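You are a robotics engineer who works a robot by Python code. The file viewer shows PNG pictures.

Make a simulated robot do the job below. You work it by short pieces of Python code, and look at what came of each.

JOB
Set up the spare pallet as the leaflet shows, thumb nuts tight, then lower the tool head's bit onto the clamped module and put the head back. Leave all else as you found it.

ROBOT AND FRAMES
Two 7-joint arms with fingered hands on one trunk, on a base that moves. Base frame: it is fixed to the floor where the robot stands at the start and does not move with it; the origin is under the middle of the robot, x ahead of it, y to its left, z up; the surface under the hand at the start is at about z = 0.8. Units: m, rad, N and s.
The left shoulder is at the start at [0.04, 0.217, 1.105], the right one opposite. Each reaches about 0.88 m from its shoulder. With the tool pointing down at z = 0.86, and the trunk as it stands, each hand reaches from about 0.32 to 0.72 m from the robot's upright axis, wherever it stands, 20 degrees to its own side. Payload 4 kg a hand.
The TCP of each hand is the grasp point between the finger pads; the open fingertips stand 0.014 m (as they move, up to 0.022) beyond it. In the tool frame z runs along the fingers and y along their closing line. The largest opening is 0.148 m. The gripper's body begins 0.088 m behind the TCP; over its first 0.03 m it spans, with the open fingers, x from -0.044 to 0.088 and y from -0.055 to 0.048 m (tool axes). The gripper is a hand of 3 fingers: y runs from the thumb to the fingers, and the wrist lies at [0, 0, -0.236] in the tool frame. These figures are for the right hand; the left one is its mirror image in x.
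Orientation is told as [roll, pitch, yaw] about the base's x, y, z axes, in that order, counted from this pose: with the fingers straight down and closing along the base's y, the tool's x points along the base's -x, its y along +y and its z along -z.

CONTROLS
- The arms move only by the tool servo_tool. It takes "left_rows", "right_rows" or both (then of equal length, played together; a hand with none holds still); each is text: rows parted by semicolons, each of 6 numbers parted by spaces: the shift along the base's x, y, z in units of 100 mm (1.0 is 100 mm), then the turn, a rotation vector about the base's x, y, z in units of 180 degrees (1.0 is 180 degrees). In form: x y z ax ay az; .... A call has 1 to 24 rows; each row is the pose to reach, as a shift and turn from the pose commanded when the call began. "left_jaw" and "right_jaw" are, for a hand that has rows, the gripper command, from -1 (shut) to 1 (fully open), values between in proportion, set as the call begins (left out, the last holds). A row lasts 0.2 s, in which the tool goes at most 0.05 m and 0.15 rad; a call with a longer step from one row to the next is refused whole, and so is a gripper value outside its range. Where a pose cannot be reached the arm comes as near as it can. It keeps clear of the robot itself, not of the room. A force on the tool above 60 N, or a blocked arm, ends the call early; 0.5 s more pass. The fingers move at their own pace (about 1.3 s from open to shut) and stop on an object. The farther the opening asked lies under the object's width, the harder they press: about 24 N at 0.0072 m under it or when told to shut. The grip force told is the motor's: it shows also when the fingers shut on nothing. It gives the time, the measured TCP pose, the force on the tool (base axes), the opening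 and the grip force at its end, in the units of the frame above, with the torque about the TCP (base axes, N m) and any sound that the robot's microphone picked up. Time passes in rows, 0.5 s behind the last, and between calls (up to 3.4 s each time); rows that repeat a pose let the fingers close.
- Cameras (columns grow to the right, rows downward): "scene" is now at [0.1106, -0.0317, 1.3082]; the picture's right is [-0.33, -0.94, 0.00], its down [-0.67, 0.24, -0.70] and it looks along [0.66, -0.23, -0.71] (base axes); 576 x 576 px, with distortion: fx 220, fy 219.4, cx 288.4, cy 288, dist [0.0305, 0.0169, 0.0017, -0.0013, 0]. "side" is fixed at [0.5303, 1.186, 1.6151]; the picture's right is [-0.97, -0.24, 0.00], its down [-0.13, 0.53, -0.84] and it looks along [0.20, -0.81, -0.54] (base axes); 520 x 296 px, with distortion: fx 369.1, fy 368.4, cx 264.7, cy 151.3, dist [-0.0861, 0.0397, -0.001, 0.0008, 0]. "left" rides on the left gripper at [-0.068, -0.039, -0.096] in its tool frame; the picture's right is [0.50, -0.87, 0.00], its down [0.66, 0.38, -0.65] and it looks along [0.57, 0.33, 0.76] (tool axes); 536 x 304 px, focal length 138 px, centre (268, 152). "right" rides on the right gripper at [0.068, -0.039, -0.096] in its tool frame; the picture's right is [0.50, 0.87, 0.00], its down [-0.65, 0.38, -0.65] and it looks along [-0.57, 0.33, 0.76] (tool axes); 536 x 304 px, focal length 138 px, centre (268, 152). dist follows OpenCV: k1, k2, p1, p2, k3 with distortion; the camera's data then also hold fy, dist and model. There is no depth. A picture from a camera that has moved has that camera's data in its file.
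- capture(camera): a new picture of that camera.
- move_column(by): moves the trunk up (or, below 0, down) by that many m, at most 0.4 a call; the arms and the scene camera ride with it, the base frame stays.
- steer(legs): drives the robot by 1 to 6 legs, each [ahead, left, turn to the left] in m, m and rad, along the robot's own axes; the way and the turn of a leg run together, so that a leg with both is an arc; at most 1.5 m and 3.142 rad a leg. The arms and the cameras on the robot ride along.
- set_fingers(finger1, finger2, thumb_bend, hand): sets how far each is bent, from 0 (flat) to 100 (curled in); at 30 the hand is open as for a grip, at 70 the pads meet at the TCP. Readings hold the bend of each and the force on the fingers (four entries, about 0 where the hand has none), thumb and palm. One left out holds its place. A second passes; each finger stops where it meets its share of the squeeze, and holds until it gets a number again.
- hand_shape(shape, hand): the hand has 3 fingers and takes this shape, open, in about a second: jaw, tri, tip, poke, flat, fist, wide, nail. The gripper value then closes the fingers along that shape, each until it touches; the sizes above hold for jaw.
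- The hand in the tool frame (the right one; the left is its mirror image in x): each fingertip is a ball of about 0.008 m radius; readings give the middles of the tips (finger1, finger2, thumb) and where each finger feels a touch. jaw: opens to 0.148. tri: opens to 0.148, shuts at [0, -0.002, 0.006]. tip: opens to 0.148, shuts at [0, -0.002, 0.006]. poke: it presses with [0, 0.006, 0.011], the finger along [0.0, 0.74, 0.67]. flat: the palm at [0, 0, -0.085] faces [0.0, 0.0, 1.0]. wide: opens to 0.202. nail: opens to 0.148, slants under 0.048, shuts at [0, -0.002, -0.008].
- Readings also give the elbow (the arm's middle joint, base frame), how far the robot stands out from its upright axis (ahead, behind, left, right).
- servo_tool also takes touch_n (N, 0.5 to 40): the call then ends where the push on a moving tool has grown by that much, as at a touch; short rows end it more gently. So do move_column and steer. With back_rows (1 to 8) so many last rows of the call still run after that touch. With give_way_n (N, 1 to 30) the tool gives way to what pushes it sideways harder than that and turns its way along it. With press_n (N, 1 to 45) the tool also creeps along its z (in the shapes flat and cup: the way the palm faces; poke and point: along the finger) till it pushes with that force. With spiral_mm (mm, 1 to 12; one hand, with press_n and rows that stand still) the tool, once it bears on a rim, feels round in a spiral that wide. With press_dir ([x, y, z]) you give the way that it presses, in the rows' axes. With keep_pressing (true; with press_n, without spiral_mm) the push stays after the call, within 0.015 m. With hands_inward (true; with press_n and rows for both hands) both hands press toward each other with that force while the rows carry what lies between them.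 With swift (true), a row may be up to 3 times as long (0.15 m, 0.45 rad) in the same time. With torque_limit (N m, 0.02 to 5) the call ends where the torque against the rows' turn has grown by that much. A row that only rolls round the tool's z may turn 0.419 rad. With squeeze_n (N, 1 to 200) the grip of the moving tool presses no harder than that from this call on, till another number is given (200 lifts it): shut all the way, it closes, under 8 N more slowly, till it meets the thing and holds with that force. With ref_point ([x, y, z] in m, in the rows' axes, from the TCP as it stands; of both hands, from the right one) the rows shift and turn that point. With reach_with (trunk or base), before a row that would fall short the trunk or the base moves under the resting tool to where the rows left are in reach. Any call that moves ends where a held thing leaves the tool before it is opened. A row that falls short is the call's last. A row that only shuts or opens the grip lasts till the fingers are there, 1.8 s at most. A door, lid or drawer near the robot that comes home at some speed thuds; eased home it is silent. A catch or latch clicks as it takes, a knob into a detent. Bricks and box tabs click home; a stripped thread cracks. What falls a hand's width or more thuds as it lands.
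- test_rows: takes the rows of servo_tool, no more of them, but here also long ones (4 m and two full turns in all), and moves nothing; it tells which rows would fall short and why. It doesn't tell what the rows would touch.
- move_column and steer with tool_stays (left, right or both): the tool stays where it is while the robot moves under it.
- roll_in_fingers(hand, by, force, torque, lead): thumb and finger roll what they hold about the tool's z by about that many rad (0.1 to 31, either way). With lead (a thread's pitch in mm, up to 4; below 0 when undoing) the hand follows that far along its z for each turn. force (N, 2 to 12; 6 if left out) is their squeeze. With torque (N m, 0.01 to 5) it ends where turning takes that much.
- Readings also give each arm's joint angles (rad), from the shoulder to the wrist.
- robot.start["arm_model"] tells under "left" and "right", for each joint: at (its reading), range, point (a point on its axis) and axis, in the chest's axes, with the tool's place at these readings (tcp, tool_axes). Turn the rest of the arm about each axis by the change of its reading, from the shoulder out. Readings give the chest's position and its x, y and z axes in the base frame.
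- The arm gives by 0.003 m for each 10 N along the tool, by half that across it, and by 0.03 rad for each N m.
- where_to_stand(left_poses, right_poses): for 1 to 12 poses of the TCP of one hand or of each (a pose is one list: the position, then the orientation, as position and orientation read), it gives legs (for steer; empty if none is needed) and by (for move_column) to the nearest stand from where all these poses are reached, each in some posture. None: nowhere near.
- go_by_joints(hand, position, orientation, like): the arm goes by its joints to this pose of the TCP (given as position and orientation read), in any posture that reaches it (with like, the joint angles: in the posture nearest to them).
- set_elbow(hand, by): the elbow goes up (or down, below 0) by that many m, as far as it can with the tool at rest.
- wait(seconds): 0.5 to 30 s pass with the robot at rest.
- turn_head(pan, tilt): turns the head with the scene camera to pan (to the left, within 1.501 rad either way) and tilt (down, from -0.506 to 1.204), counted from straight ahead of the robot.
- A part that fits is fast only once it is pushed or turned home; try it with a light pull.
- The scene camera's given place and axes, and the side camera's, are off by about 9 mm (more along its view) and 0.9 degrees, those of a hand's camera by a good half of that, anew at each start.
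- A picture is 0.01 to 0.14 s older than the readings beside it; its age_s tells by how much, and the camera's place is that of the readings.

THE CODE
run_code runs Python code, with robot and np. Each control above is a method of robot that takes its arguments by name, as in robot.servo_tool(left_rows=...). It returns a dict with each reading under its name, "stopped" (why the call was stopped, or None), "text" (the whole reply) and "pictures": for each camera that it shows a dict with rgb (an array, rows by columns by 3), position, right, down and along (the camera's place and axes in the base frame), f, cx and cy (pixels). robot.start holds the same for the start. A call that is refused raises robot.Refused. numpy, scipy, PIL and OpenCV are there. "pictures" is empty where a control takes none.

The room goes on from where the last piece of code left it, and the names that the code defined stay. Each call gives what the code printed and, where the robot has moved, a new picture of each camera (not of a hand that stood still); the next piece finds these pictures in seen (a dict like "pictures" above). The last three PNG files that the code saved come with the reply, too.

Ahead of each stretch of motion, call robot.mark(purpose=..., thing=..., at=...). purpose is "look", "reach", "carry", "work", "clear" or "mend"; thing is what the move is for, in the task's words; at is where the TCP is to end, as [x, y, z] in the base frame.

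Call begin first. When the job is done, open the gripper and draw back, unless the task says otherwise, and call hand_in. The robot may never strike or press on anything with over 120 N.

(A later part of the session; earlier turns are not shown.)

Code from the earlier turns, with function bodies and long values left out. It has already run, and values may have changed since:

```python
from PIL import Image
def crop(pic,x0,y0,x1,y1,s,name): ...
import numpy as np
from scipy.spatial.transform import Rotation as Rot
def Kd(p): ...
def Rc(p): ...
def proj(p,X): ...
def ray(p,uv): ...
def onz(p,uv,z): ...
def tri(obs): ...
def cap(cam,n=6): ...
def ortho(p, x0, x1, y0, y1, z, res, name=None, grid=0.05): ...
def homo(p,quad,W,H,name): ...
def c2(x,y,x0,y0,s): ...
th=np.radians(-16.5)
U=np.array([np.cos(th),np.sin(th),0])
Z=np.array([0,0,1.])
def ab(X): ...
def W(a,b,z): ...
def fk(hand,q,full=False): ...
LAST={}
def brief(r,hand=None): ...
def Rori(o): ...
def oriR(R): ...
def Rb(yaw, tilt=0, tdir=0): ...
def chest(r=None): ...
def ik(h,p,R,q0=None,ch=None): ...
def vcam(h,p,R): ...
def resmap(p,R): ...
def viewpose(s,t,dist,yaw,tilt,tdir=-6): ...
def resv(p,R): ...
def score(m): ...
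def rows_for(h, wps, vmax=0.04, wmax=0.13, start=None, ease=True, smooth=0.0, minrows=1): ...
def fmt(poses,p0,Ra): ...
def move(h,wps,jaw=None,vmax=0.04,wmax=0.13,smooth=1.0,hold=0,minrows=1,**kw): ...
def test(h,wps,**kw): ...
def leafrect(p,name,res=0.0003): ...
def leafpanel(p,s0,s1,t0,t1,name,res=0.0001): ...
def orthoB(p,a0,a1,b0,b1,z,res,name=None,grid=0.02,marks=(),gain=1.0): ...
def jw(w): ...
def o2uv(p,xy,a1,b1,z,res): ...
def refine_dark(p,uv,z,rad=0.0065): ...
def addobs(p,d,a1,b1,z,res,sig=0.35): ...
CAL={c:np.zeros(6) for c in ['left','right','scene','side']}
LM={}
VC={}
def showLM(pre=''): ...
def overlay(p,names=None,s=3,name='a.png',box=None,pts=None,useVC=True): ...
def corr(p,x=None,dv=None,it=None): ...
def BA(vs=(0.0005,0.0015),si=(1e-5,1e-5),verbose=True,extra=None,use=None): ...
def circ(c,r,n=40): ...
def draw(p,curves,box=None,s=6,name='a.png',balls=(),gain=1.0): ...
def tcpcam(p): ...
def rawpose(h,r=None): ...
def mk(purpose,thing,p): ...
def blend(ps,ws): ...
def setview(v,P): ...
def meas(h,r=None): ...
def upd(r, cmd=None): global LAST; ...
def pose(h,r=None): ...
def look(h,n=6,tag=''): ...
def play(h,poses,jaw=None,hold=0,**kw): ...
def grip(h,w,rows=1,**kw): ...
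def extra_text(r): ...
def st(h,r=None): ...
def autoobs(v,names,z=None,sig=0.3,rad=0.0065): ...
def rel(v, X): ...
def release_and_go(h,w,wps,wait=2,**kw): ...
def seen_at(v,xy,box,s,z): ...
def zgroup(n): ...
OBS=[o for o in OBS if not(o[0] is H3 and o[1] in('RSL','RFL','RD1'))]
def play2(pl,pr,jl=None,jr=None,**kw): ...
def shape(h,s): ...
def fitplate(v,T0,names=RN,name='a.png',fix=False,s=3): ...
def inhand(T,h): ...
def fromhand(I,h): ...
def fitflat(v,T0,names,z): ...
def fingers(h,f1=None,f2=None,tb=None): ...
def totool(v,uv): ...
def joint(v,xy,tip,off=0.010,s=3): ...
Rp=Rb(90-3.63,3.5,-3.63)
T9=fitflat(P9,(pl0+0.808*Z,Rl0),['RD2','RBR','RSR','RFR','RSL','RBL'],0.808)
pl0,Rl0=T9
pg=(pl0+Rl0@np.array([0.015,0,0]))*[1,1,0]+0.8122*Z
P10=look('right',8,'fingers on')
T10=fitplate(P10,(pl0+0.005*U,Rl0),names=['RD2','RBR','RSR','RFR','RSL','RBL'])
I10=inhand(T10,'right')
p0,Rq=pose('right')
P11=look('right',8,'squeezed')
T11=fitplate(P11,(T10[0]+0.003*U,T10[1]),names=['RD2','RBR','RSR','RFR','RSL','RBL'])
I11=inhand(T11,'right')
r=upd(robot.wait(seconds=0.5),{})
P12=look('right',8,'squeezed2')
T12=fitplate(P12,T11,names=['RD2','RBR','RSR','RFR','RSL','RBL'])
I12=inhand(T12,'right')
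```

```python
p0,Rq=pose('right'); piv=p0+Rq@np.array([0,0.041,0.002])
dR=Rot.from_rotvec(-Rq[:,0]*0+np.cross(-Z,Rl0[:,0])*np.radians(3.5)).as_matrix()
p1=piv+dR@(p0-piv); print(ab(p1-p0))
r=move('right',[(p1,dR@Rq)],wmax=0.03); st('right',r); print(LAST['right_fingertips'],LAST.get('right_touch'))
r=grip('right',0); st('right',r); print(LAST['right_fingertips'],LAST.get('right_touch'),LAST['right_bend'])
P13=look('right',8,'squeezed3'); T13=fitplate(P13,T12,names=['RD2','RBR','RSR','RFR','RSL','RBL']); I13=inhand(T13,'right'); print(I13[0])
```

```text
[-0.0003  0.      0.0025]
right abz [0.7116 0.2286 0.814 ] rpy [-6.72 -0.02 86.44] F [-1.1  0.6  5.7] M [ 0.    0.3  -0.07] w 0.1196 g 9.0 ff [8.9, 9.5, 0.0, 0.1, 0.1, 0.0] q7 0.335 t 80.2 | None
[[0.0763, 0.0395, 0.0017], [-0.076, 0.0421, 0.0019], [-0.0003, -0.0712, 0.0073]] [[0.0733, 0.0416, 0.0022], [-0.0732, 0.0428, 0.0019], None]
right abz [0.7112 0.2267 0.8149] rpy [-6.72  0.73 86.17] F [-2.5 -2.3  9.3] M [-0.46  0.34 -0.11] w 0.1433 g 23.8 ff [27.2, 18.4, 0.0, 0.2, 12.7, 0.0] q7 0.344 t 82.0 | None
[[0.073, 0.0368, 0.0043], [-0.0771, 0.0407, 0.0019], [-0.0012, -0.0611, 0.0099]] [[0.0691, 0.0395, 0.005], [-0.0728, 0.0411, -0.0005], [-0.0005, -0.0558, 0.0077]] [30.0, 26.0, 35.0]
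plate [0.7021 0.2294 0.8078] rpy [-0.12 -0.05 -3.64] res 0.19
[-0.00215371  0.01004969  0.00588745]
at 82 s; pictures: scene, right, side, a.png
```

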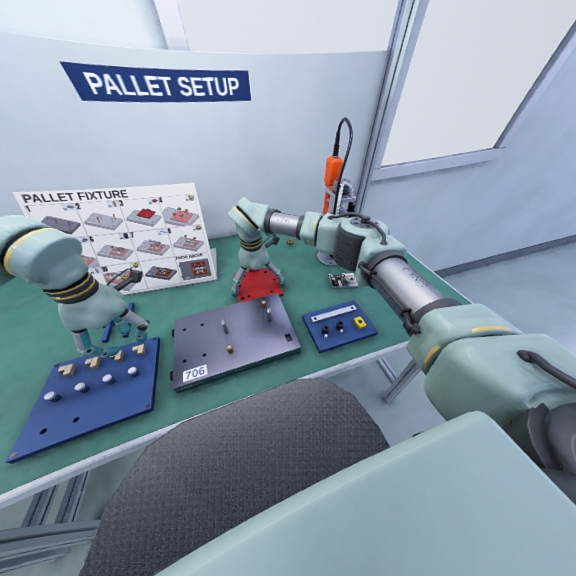

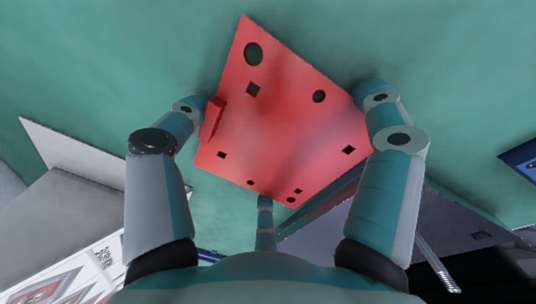

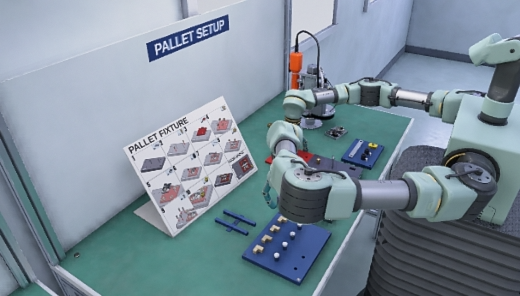

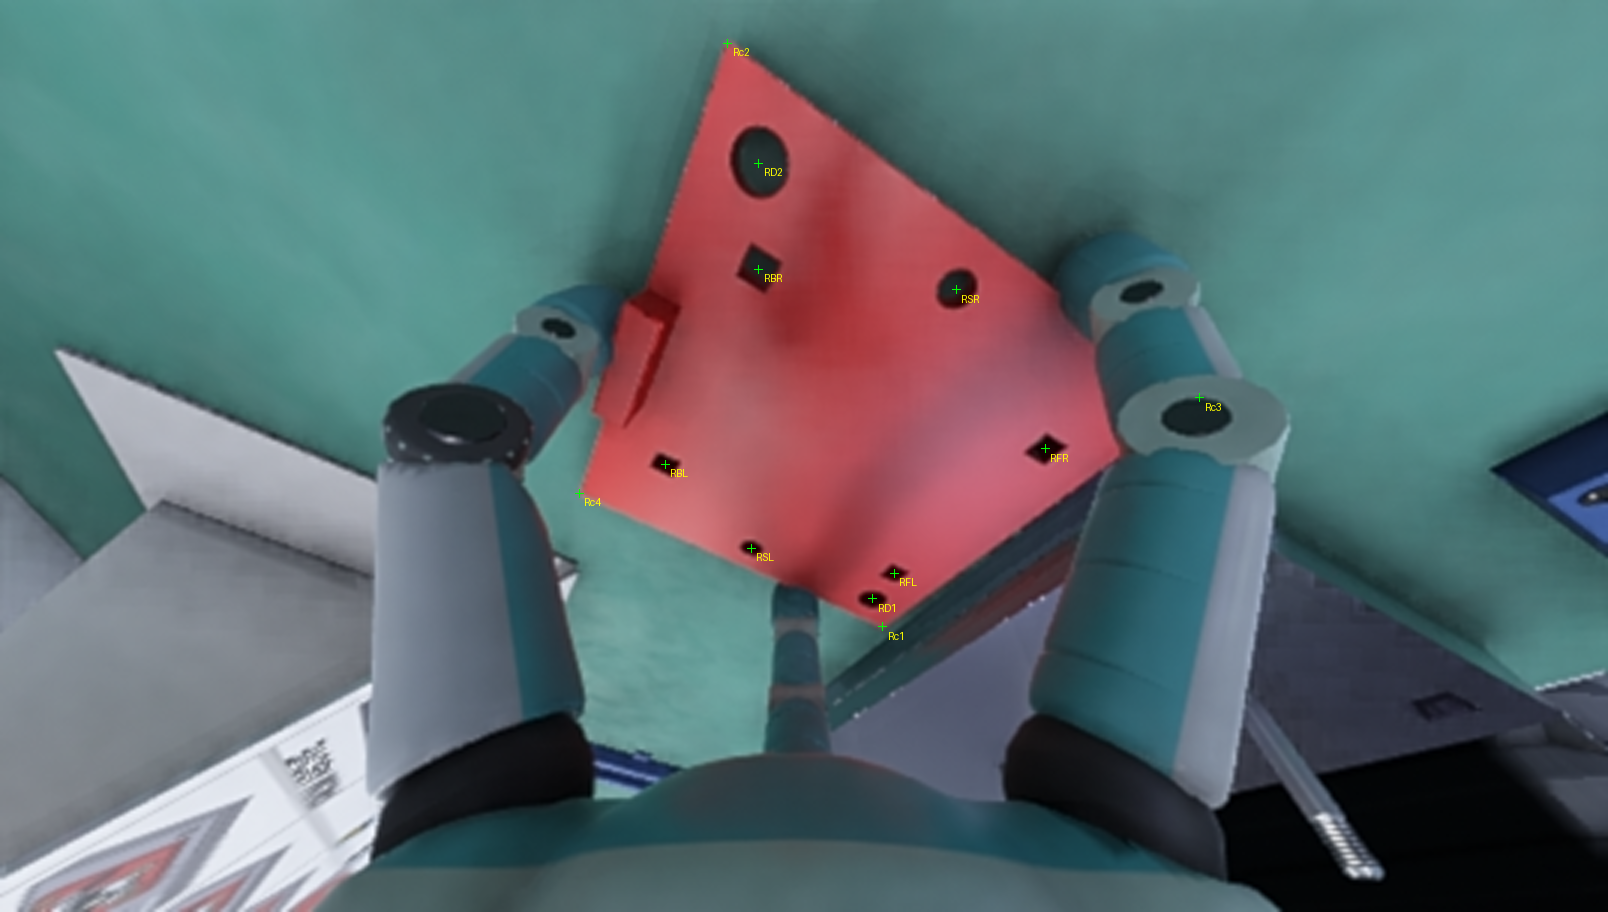

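```python
r=fingers('right',None,None,35); st('right',r)
P14=look('right',8,'squeezed4'); T14=fitplate(P14,T13,names=['RD2','RBR','RSR','RFR','RSL','RBL'],name=None); I14=inhand(T14,'right'); print(I14[0])
```

```text
[[0.0728, 0.0319, 0.0052], [-0.0769, 0.0359, 0.0014], [0.0003, -0.0746, 0.0041]] [32.0, 28.0, 33.0] [29.8, 19.9, 0.1, 0.1, 0.0, 0.0] [[0.0711, 0.0343, 0.0065], [-0.0721, 0.0372, 0.0005], None]
right abz [0.7094 0.228  0.8154] rpy [-6.46  0.83 85.9 ] F [-5.1 -0.5  9.7] M [-0.47  0.49 -0.18] w 0.1141 g 24.8 ff [29.8, 19.9, 0.1, 0.1, 0.0, 0.0] q7 0.342 t 82.9 | None
plate [0.706  0.2305 0.8081] rpy [-0.15  0.07 -3.34] res 0.14
[-0.00238804  0.0043477   0.00682502]
at 83 s; pictures: scene, right, side
```

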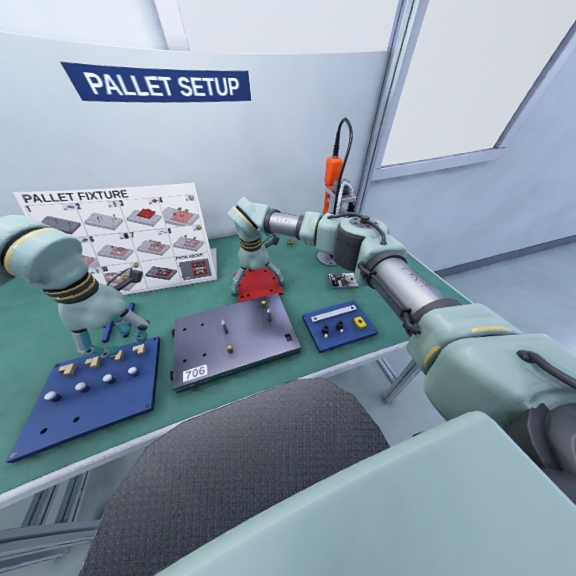

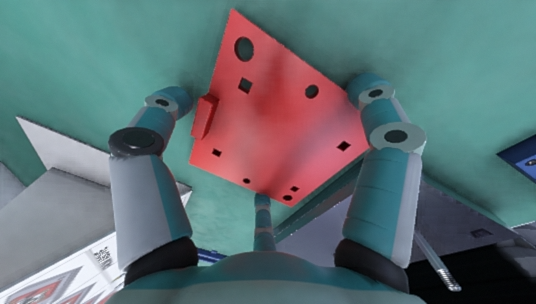

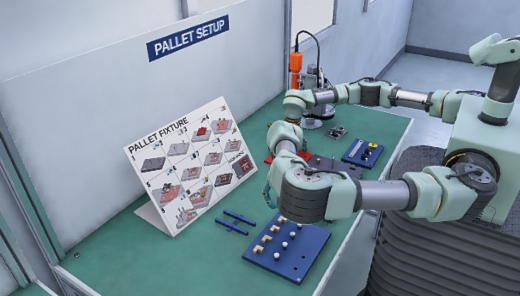

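```python
r=fingers('right',None,None,41); st('right',r)
P15=look('right',8,'squeezed5'); T15=fitplate(P15,T14,names=['RD2','RBR','RSR','RFR','RSL','RBL'],name=None); I15=inhand(T15,'right'); print(I15[0])
```

```text
[[0.0728, 0.0319, 0.0052], [-0.0774, 0.0369, 0.0019], [-0.0004, -0.0679, 0.0054]] [32.0, 28.0, 35.0] [30.2, 20.3, 0.0, 0.0, 2.0, 0.1] [[0.0715, 0.0351, 0.006], [-0.0729, 0.0369, 0.0], [0.0002, -0.0619, 0.005]]
right abz [0.7095 0.2279 0.8154] rpy [-6.43  0.83 85.9 ] F [-3.7 -0.9 10. ] M [-0.52  0.6  -0.18] w 0.1087 g 26.0 ff [30.2, 20.3, 0.0, 0.0, 2.0, 0.1] q7 0.34 t 83.8 | None
plate [0.7058 0.2306 0.8081] rpy [-0.14  0.17 -3.39] res 0.16
[-0.00247618  0.00466761  0.00675429]
at 84 s; pictures: scene, right, side
```

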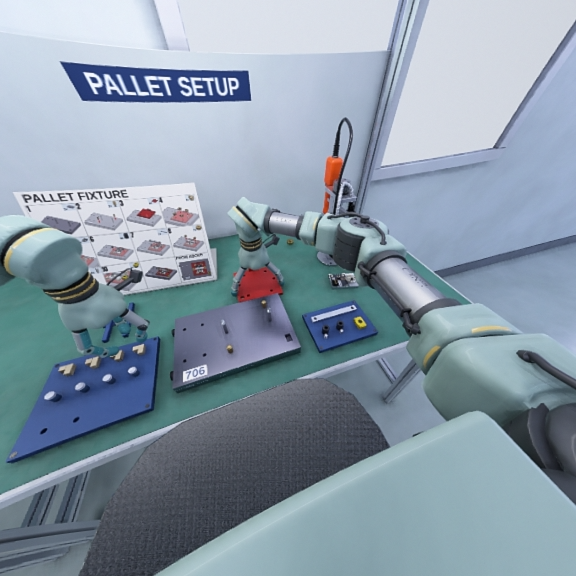

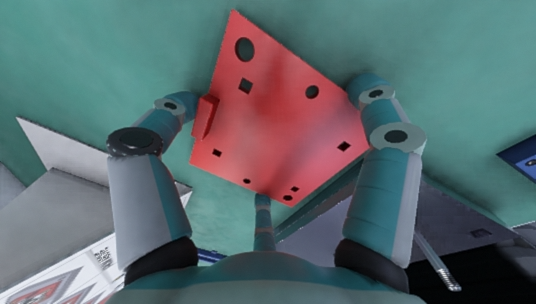

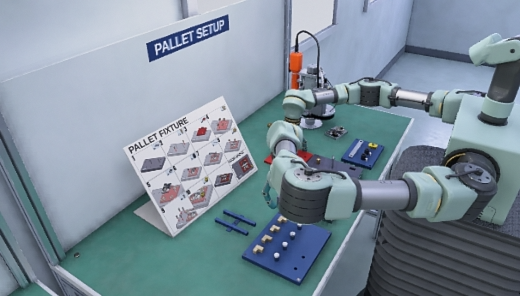

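```python
r=fingers('right',None,None,44); 
p0,Rq=pose('right')
mk('carry','red plate',W(0.53,0.293,0.84))
r=move('right',[(p0+0.013*Z,Rq)],vmax=0.003,hold=1); st('right',r); print(LAST['right_fingertips'],LAST.get('right_touch'),LAST['right_bend'])
P16=look('right',8,'lift2'); T16=fitplate(P16,fromhand(I15,'right'),names=['RD2','RBR','RSR','RFR','RSL','RBL']); I16=inhand(T16,'right'); print(I16[0])
```

```text
[[0.0724, 0.0337, 0.0048], [-0.078, 0.0383, 0.0024], [0.0007, -0.0648, 0.0066]] [31.0, 27.0, 36.0] [30.0, 20.5, 0.0, 0.0, 9.3, 0.0] [[0.0703, 0.0368, 0.0062], [-0.0719, 0.0379, 0.0002], [0.0011, -0.058, 0.0062]]
right abz [0.7115 0.2278 0.8208] rpy [-7.18 -0.01 86.36] F [ 0.8  0.5 -5.4] M [-0.   -0.02  0.01] w 0.107 g 27.8 ff [24.4, 21.8, 0.1, 0.0, 9.6, 0.0] q7 0.358 t 86.3 | None
[[0.0724, 0.0337, 0.0048], [-0.078, 0.0383, 0.0024], [0.0007, -0.0648, 0.0066]] [[0.0676, 0.034, 0.0038], [-0.073, 0.0379, 0.0012], [0.0001, -0.0601, 0.0061]] [32.0, 26.0, 36.0]
plate [0.7057 0.2313 0.8124] rpy [ 0.6   0.15 -3.05] res 0.12
[-0.00309589  0.00704559  0.00754674]
at 86 s; pictures: scene, right, side, a.png
```

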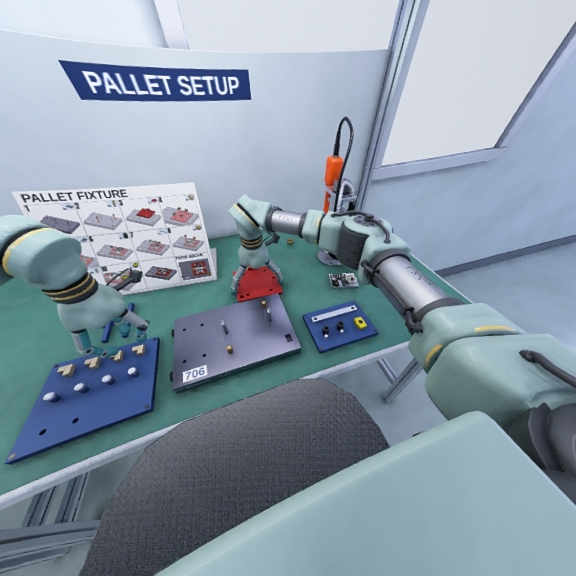

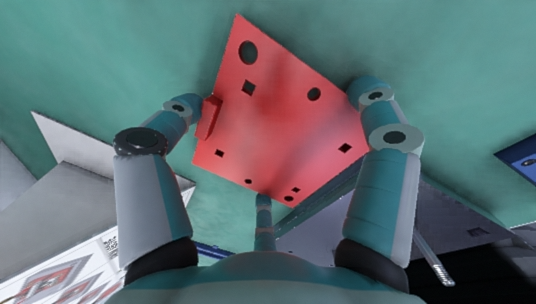

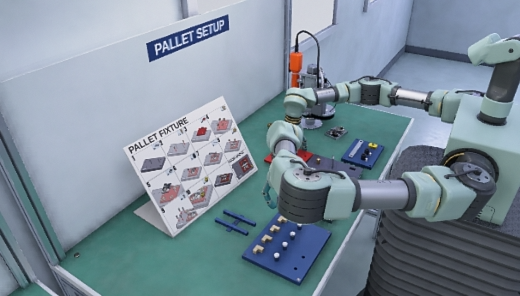

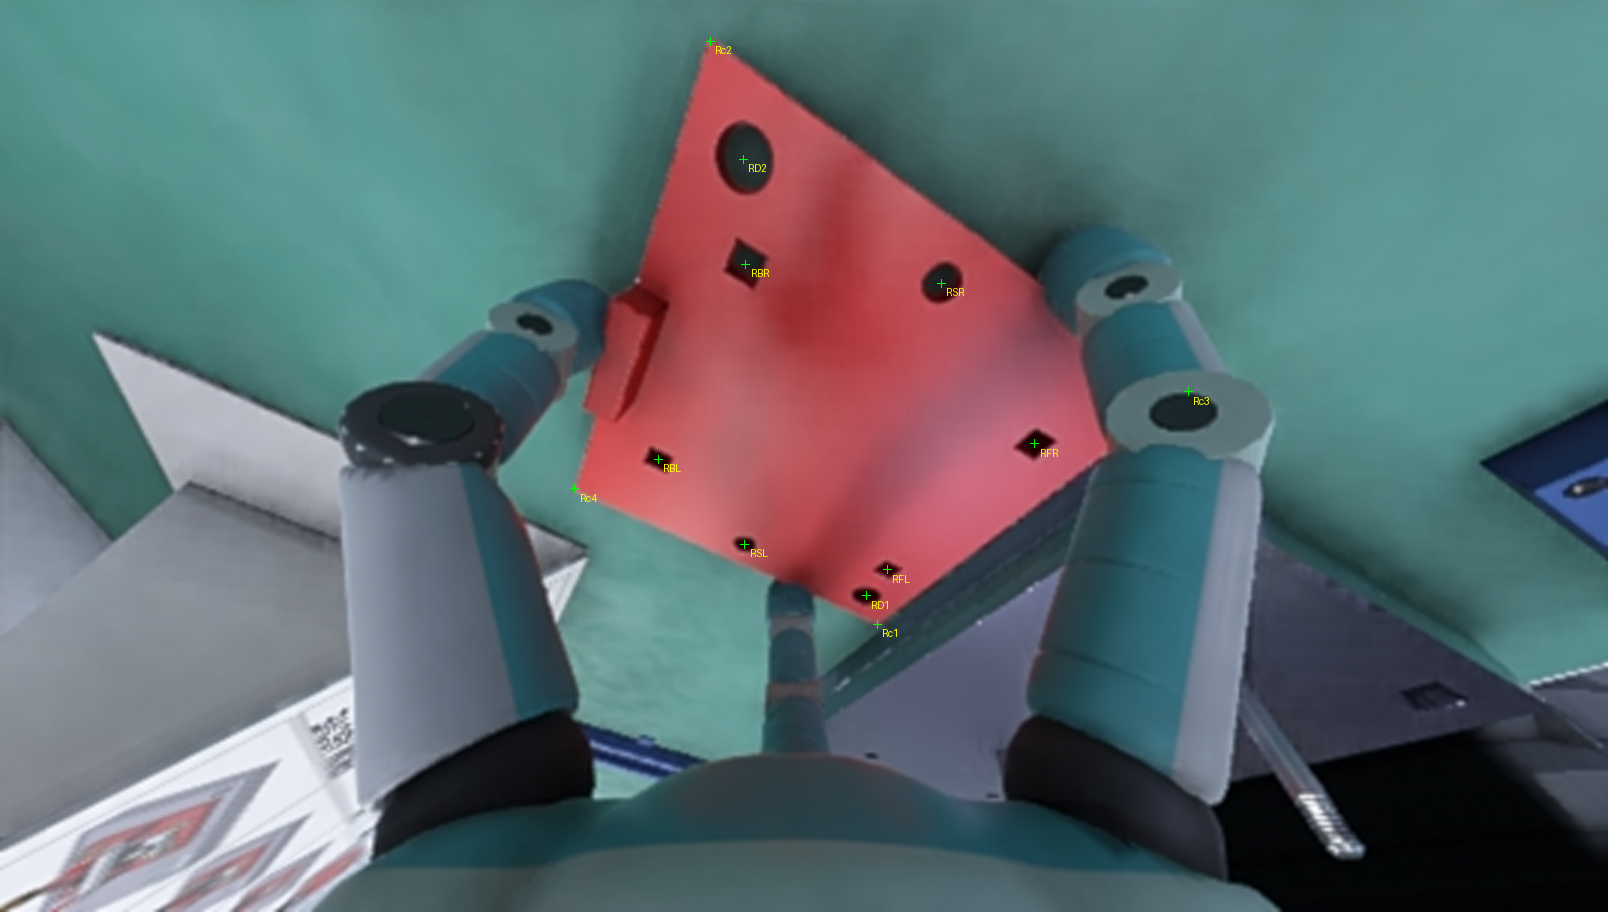

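```python
showLM('st')
def tcp_for(T,I): R=T[1]@I[1].T; return T[0]-R@I[0],R
sm=(LM['stL']+LM['stR'])/2; dv=LM['stL']-LM['stR']; syaw=np.arctan2(-dv[0],dv[1]); print(ab(sm),np.degrees(syaw-th))
Rpl=Rot.from_euler('z',syaw).as_matrix()
def ramp(ps,start,n=2):
    # gentle start
    p0,R0_=start; p1,R1=ps[0]; rv=Rot.from_matrix(R1@R0_.T).as_rotvec()
    return [(p0+(p1-p0)*k,Rot.from_rotvec(rv*k).as_matrix()@R0_) for k in ([0.35] if n==1 else [0.2,0.55])]+ps
ph,Rh=tcp_for((sm+0.020*Z,Rpl),I16)
p0,Rq=pose('right')
ps=rows_for('right',[(p0+0.055*Z+0.003*U,Rq),(W(0.66,0.245,ph[2]+0.008),Rq),(ph+0.004*Z+0.02*U,Rh),(ph,Rh)],vmax=0.018,smooth=1.5)
print(len(ps))
r=play('right',ramp(ps,(p0,Rq),1)); st('right',r); print(LAST['right_fingertips'],LAST.get('right_touch'),LAST['right_bend'])
P17=look('right',10,'over studs'); T17=fitplate(P17,fromhand(I16,'right'),names=['RD2','RBR','RSR','RFR','RSL','RBL'],name=None); I17=inhand(T17,'right'); print(I17[0])
overlay(P17,s=3,name='a.png',names=[n for n in LM if n[0]!='R'])
```

```text
stL [0.525, 0.3519, 0.8772]; stR [0.5241, 0.2357, 0.8773]
[0.5246 0.2938 0.8773] -0.46629667771443645
16
right abz [0.5304 0.2915 0.9086] rpy [-7.09  0.5  88.88] F [ 0.2 -0.1 -5.7] M [-0.   -0.02  0.02] w 0.1064 g 28.0 ff [24.1, 21.8, 0.0, 0.0, 9.4, 0.0] q7 0.855 t 90.2 | None
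[[0.0724, 0.0337, 0.0048], [-0.0779, 0.0384, 0.0018], [-0.0001, -0.0637, 0.007]] [[0.0676, 0.0344, 0.004], [-0.0731, 0.0387, 0.0008], [0.0005, -0.0588, 0.0064]] [32.0, 26.0, 36.0]
plate [0.5247 0.2947 0.9009] rpy [-0.89 -0.02 -0.2 ] res 2.3
[-0.00314379  0.0067094   0.00692718]
at 90 s; pictures: scene, right, side, a.png
```

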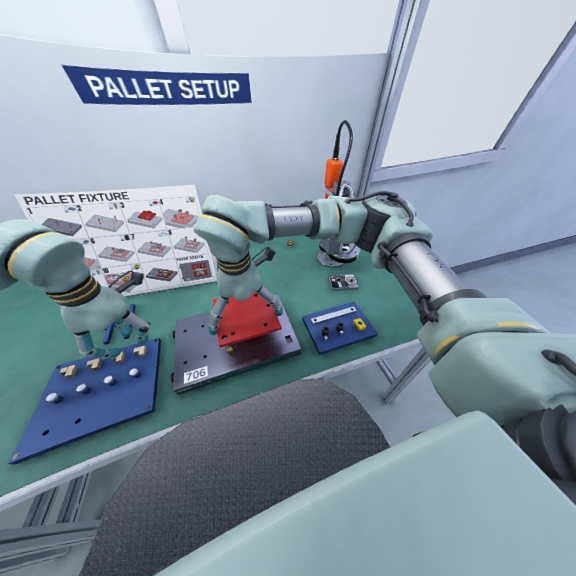

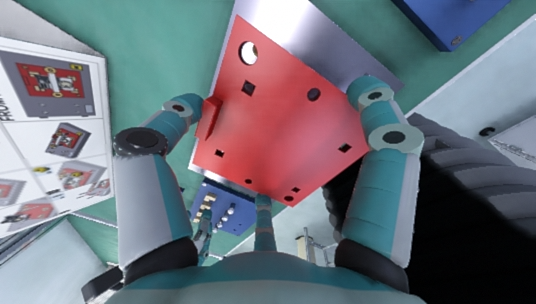

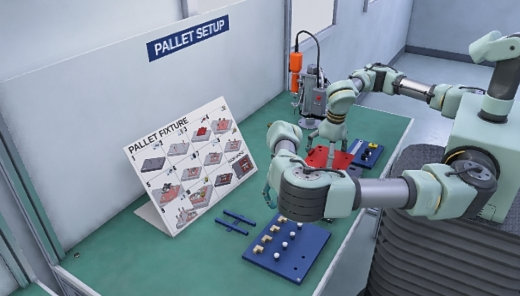

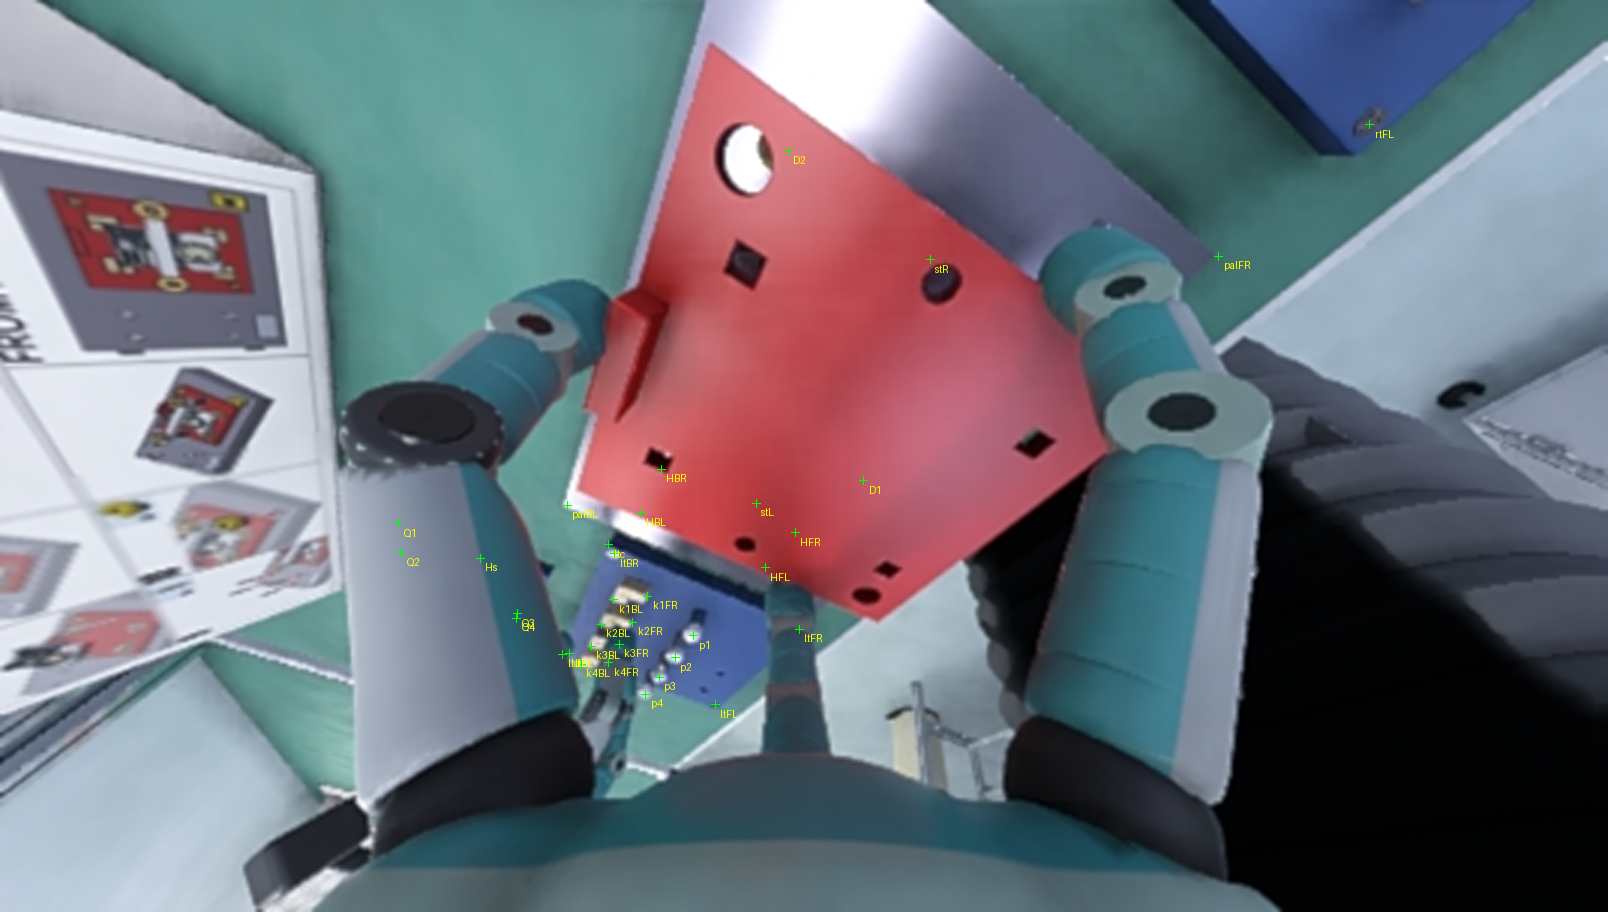

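```python
T17=fitplate(P17,fromhand(I16,'right'),names=['RBR','RSR','RFR','RSL','RBL','RD1','RFL'],name=None); I17=inhand(T17,'right'); print(I17[0],I16[0])
T16b=fitplate(P16,T16,names=['RBR','RSR','RFR','RSL','RBL','RD1','RFL'],name=None)
a=draw(P17,[[LM['rtFL']],[LM['palFR']],np.array([LM['palFR'],LM['palFR']+0.2*np.array([np.cos(syaw),np.sin(syaw),0])])],(330,0,480,100),8,None)
b=draw(P17,[[LM[n]] for n in ['palBL','ltBR','ltc','p1','p2','p3','k1FR','HBL']]+[np.array([LM['palBL'],LM['palBL']-0.3*np.array([-np.sin(syaw),np.cos(syaw),0])])],(150,140,300,240),8,None)
Image.fromarray(np.vstack([a,b])).save('a.png')
```

```text
plate [0.5245 0.2948 0.9004] rpy [-0.27  0.04 -0.48] res 0.14
[-0.00326419  0.00700704  0.00738714] [-0.00309589  0.00704559  0.00754674]
plate [0.7058 0.2312 0.8125] rpy [ 0.49  0.02 -3.09] res 0.17
at 90 s; pictures: a.png
```

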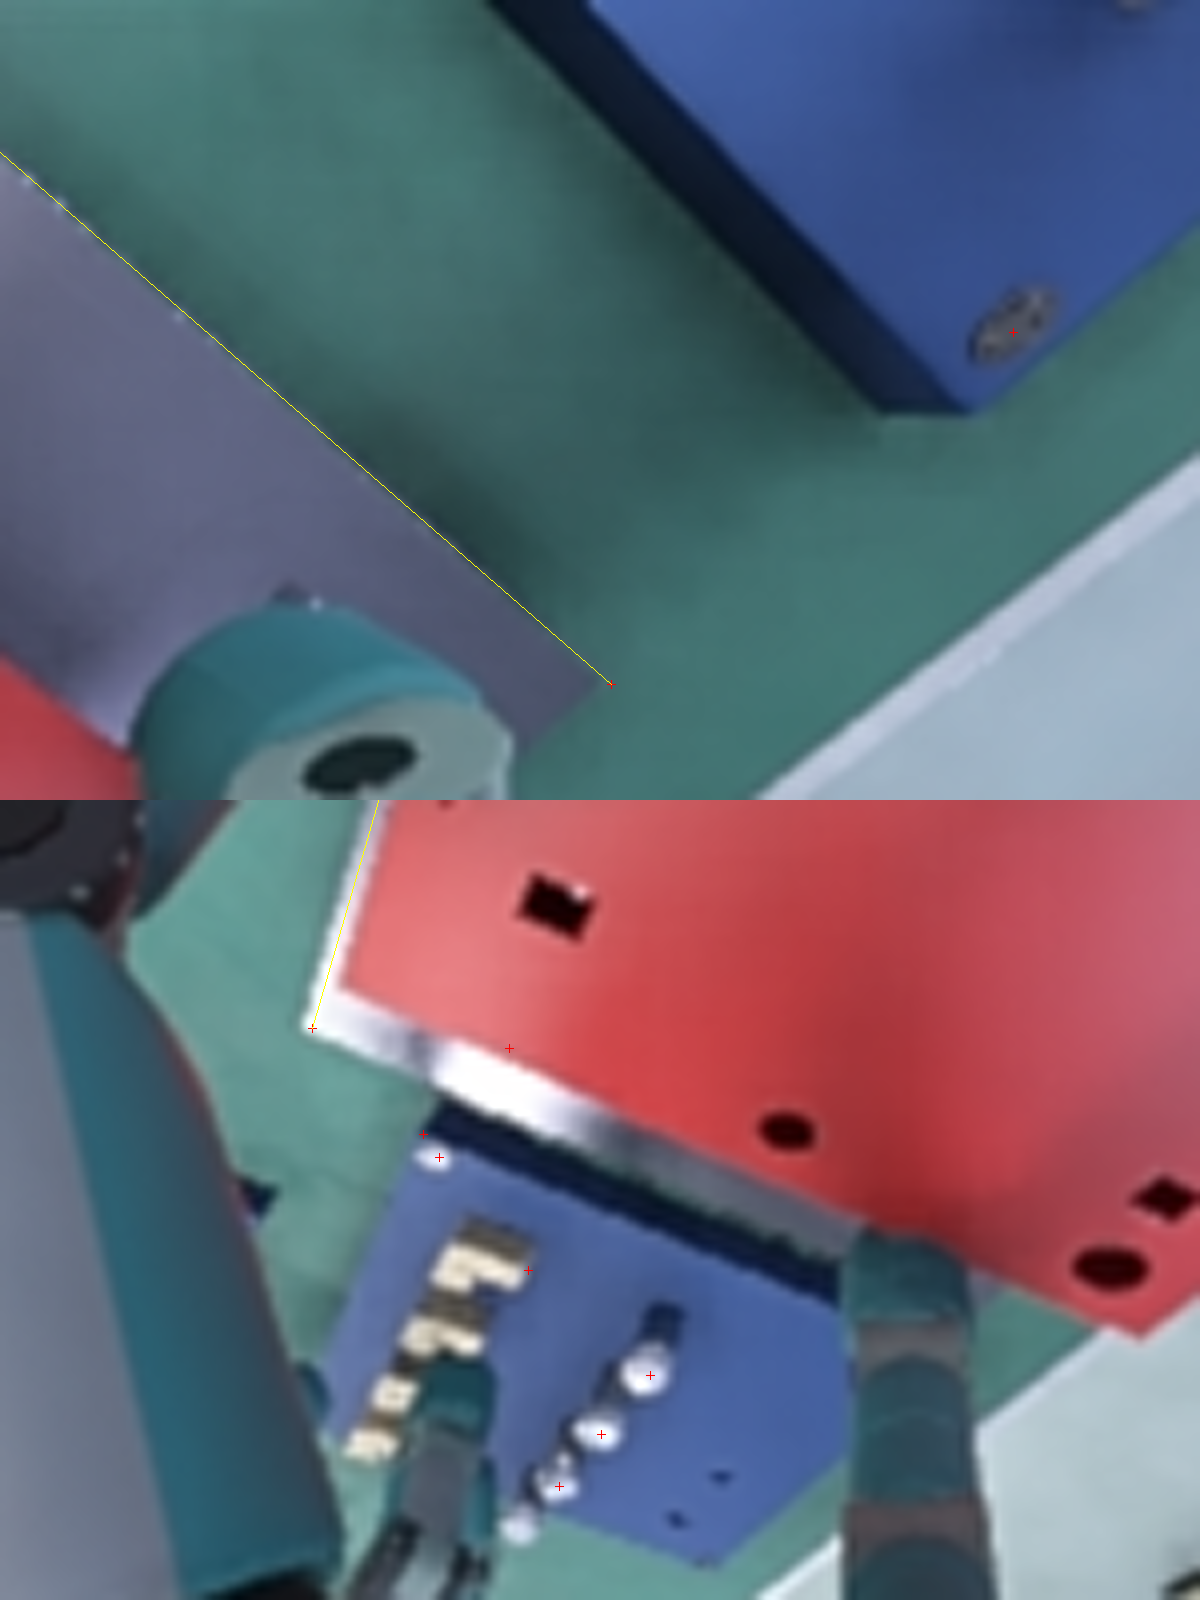

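```python
OBS+=[(P17,'rtFL',c2(1013,326,330,0,8),0.35),(P17,'palFR',c2(602,679,330,0,8),0.5),(P17,'palBL',c2(304,229,150,140,8),0.5),(P17,'ltBR',c2(434,357,150,140,8),0.4),(P17,'p1',c2(645,578,150,140,8),0.7),(P17,'p2',c2(597,637,150,140,8),0.7)]
BA(vs=(0.0005,0.002),verbose=False); print(VC[id(P17)]*1000, CAL['right']*1000)
T17=fitplate(P17,T17,names=['RBR','RSR','RFR','RSL','RBL','RD1','RFL'],name=None); I17=inhand(T17,'right')
def rel3(v,X):
    # X in the frame of the hand's estimate at view v
    a=corr(v); b=corr(v,None,np.zeros(6)); return b['position']+Rc(b).T@(Rc(a)@(X-a['position']))
sl,sr=rel3(P17,LM['stL']),rel3(P17,LM['stR']); sm=(sl+sr)/2; dv=sl-sr; syaw=np.arctan2(-dv[0],dv[1]); print(ab(sm),np.degrees(syaw-th)); Rpl=Rot.from_euler('z',syaw).as_matrix()
pa,Ra_=tcp_for((sm+0.012*Z,Rpl),I17)
r=move('right',[(pa,Ra_)],vmax=0.006); st('right',r)
r=move('right',[(pa-0.012*Z,Ra_)],vmax=0.002,touch_n=2.5); st('right',r)
P18=look('right',10,'on studs'); T18=fitplate(P18,fromhand(I17,'right'),names=['RBR','RFR','RBL','RD1','RFL'],name=None); I18=inhand(T18,'right'); print(I18[0])
crop(P18,200,20,400,220,6,'a.png');
```

```text
cost 119.6 n 322
{'bar': 0.8198, 'blk': 0.8242, 'pal': 0.8262, 'pin': 0.835, 'red': 0.8079, 'sp': 0.8335, 'stud': 0.8777, 'tray': 0.8123}
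[ 0.24933397  0.10064704  0.19811959 -0.22465339  0.89297831  0.34531229] [-0.52242381  1.21241398  0.01940098  4.70521068  1.68260967 -1.58414179]
plate [0.5239 0.2952 0.9005] rpy [-0.31  0.1  -0.45] res 0.14
[0.5251 0.2939 0.8779] -0.4821769809447531
right abz [0.5314 0.2902 0.898 ] rpy [-7.1   0.32 88.85] F [-0.3 -0.4 -4.8] M [-0.04 -0.04  0.  ] w 0.1064 g 27.9 ff [24.2, 22.0, 0.0, 0.0, 9.5, 0.1] q7 0.857 t 91.2 | None
right abz [0.5314 0.2898 0.8859] rpy [-7.19  0.17 88.85] F [ 0.2 -0.1 -5.4] M [ 0.   -0.04  0.01] w 0.1064 g 27.7 ff [24.3, 21.8, 0.0, 0.1, 9.5, 0.0] q7 0.869 t 93.2 | None
plate [0.5249 0.2934 0.8783] rpy [-0.36 -0.23 -0.63] res 0.16
[-0.00348646  0.00755505  0.00673162]
at 93 s; pictures: scene, right, side, a.png
```

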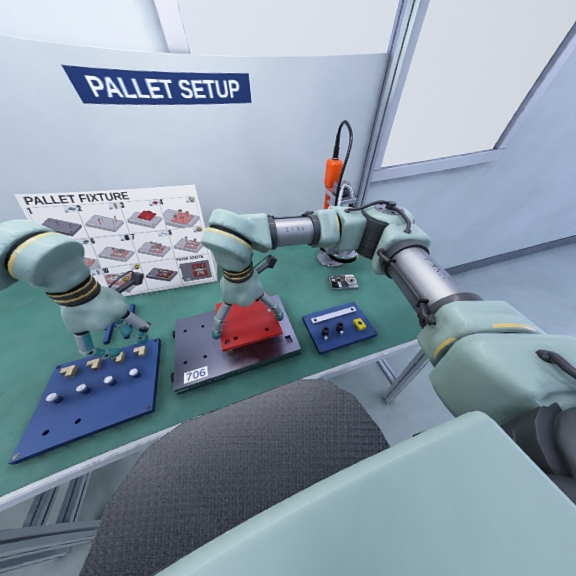

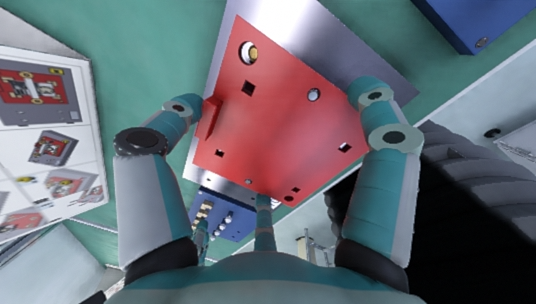

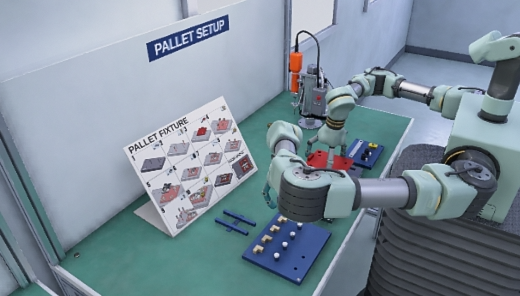

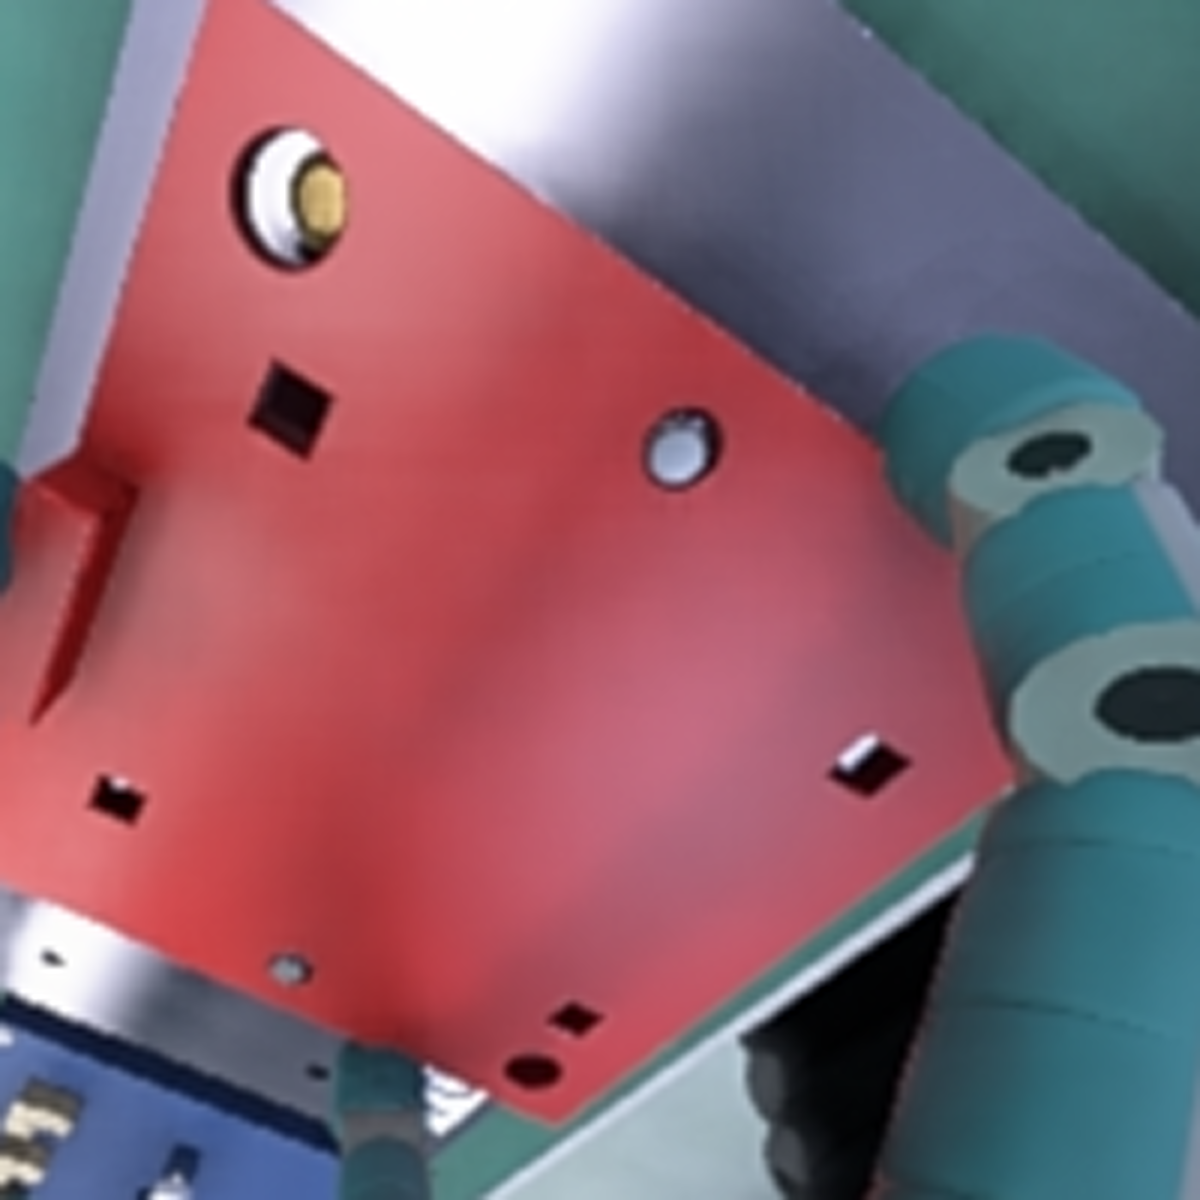

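```python
p0,Rq=pose('right')
r=move('right',[(p0-0.046*Z,Rq)],vmax=0.004,touch_n=6); st('right',r); print(LAST['right_fingertips'],LAST.get('right_touch'),LAST['right_bend'])
P19=look('right',10,'plate down'); T19=fitplate(P19,fromhand(I18,'right'),names=['RBR','RFR','RBL','RFL'],name=None); I19=inhand(T19,'right'); print(I19[0])
crop(P19,160,0,420,230,5,'a.png');
```

```text
right abz [0.5324 0.2906 0.845 ] rpy [-7.21  0.24 88.84] F [ 1.4  0.2 -4.8] M [-0.06 -0.04  0.01] w 0.1063 g 27.8 ff [24.7, 21.9, 0.0, 0.0, 9.5, 0.0] q7 0.895 t 96.4 | stopped in row 13 (right hand): the force on the tool changed by as much as was asked; the commanded pose now lies on the row's line, as far along as the tool got
  >> stopped in row 13 (right hand): the force on the tool changed by as much as was asked; the commanded pose now lies on the row's line, as far along as the tool got
[[0.0706, 0.0337, 0.0052], [-0.0779, 0.0384, 0.0018], [-0.0001, -0.0637, 0.007]] [[0.066, 0.0342, 0.0039], [-0.073, 0.0387, 0.0013], [-0.0003, -0.0584, 0.0058]] [32.0, 26.0, 36.0]
plate [0.5262 0.2952 0.8367] rpy [-1.28  0.21  0.35] res 1.26
[-0.00457022  0.00729491  0.00739313]
at 96 s; pictures: scene, right, side, a.png
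```

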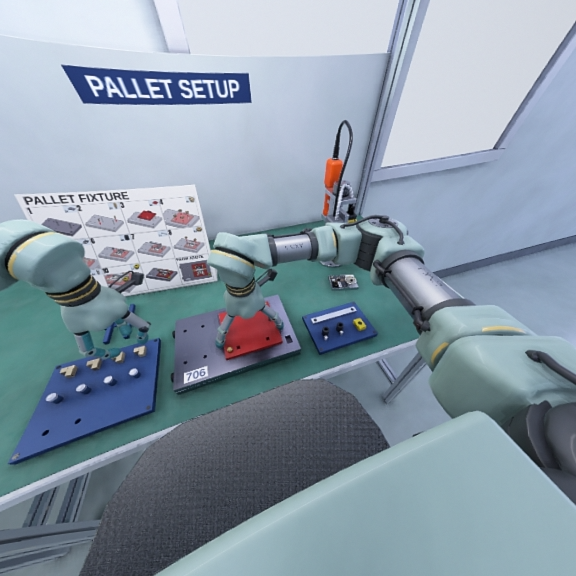

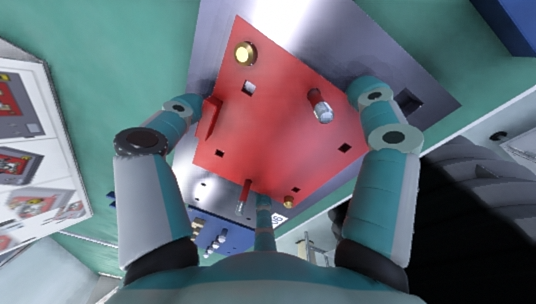

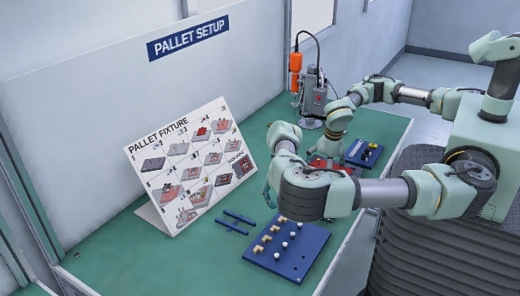

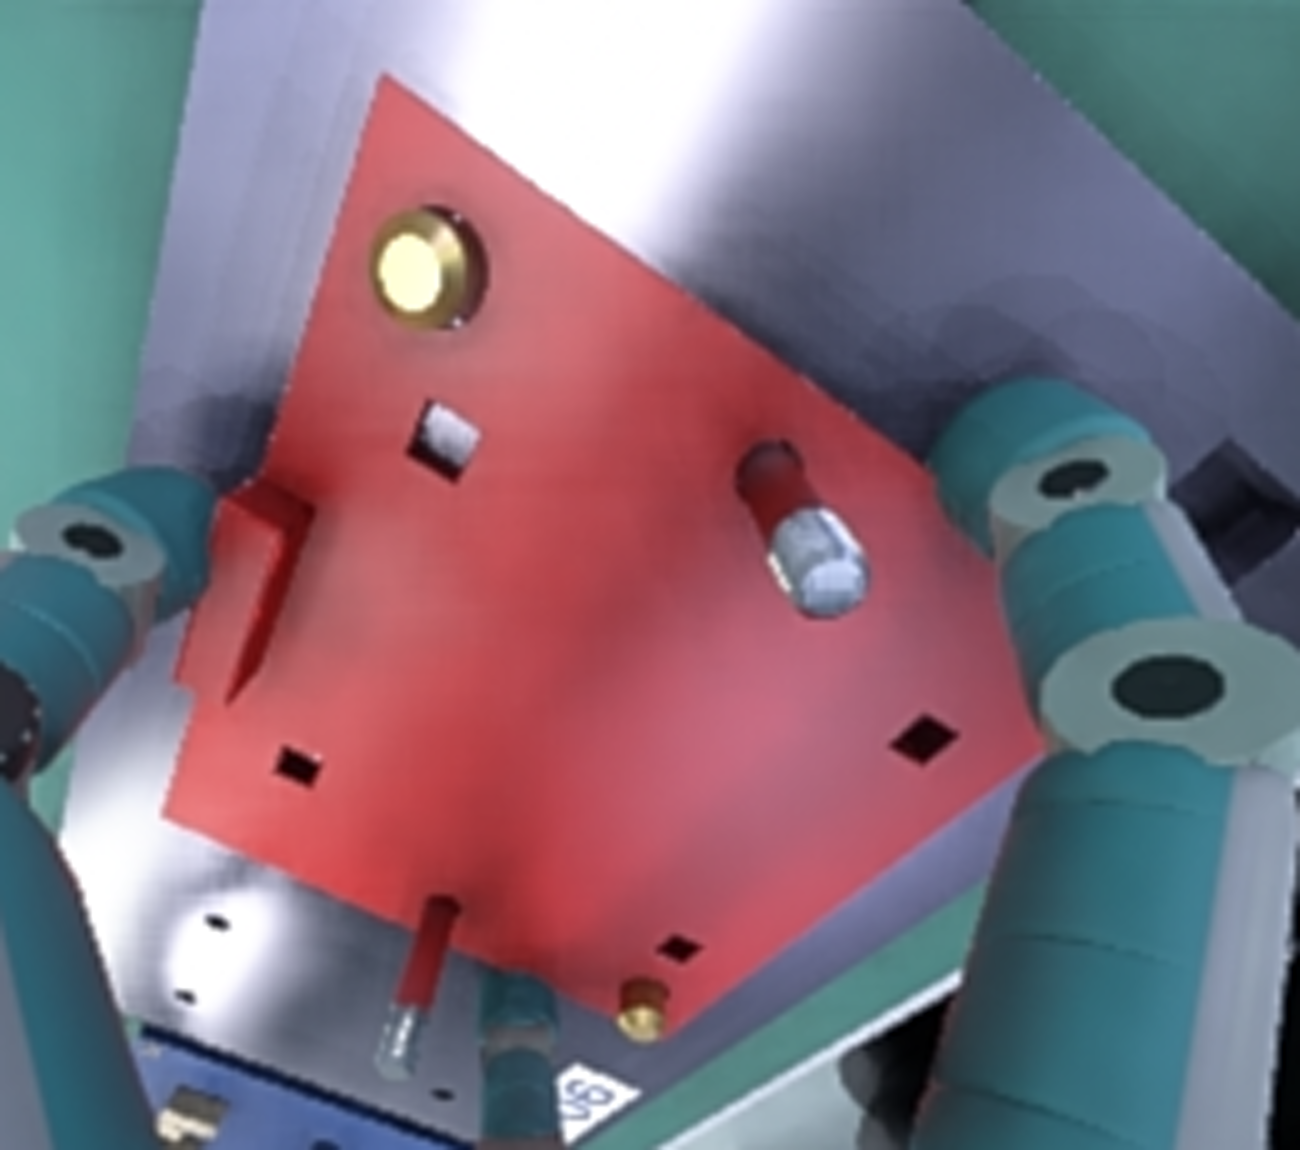

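```python
mk('work','red plate',pose('right')[0]-0.003*Z)
r=play('right',[pose('right')]*5,press_n=18,press_dir=[0,0,-1]); st('right',r); print(LAST['right_fingertips'],LAST.get('right_touch'),LAST['right_bend'])
P20=look('right',10,'plate pressed'); T20=fitplate(P20,fromhand(I18,'right'),names=['RFR','RBL','RFL','RBR'],name=None)
crop(P20,160,0,420,230,5,'a.png');
```

```text
right abz [0.532  0.2896 0.8436] rpy [-6.92  0.84 88.68] F [ 0.8  0.4 13.3] M [-0.5   0.3  -0.02] w 0.1063 g 30.8 ff [32.9, 20.8, 0.1, 0.0, 8.9, 0.0] q7 0.888 t 97.5 | None
[[0.0722, 0.0333, 0.0048], [-0.0779, 0.0384, 0.0018], [-0.0001, -0.0637, 0.007]] [[0.0684, 0.0359, 0.0057], [-0.073, 0.0396, 0.0001], [0.0003, -0.0593, 0.0058]] [32.0, 26.0, 36.0]
plate [0.5256 0.2942 0.8358] rpy [-1.67  0.12  0.23] res 1.38
at 98 s; pictures: scene, side, a.png
```

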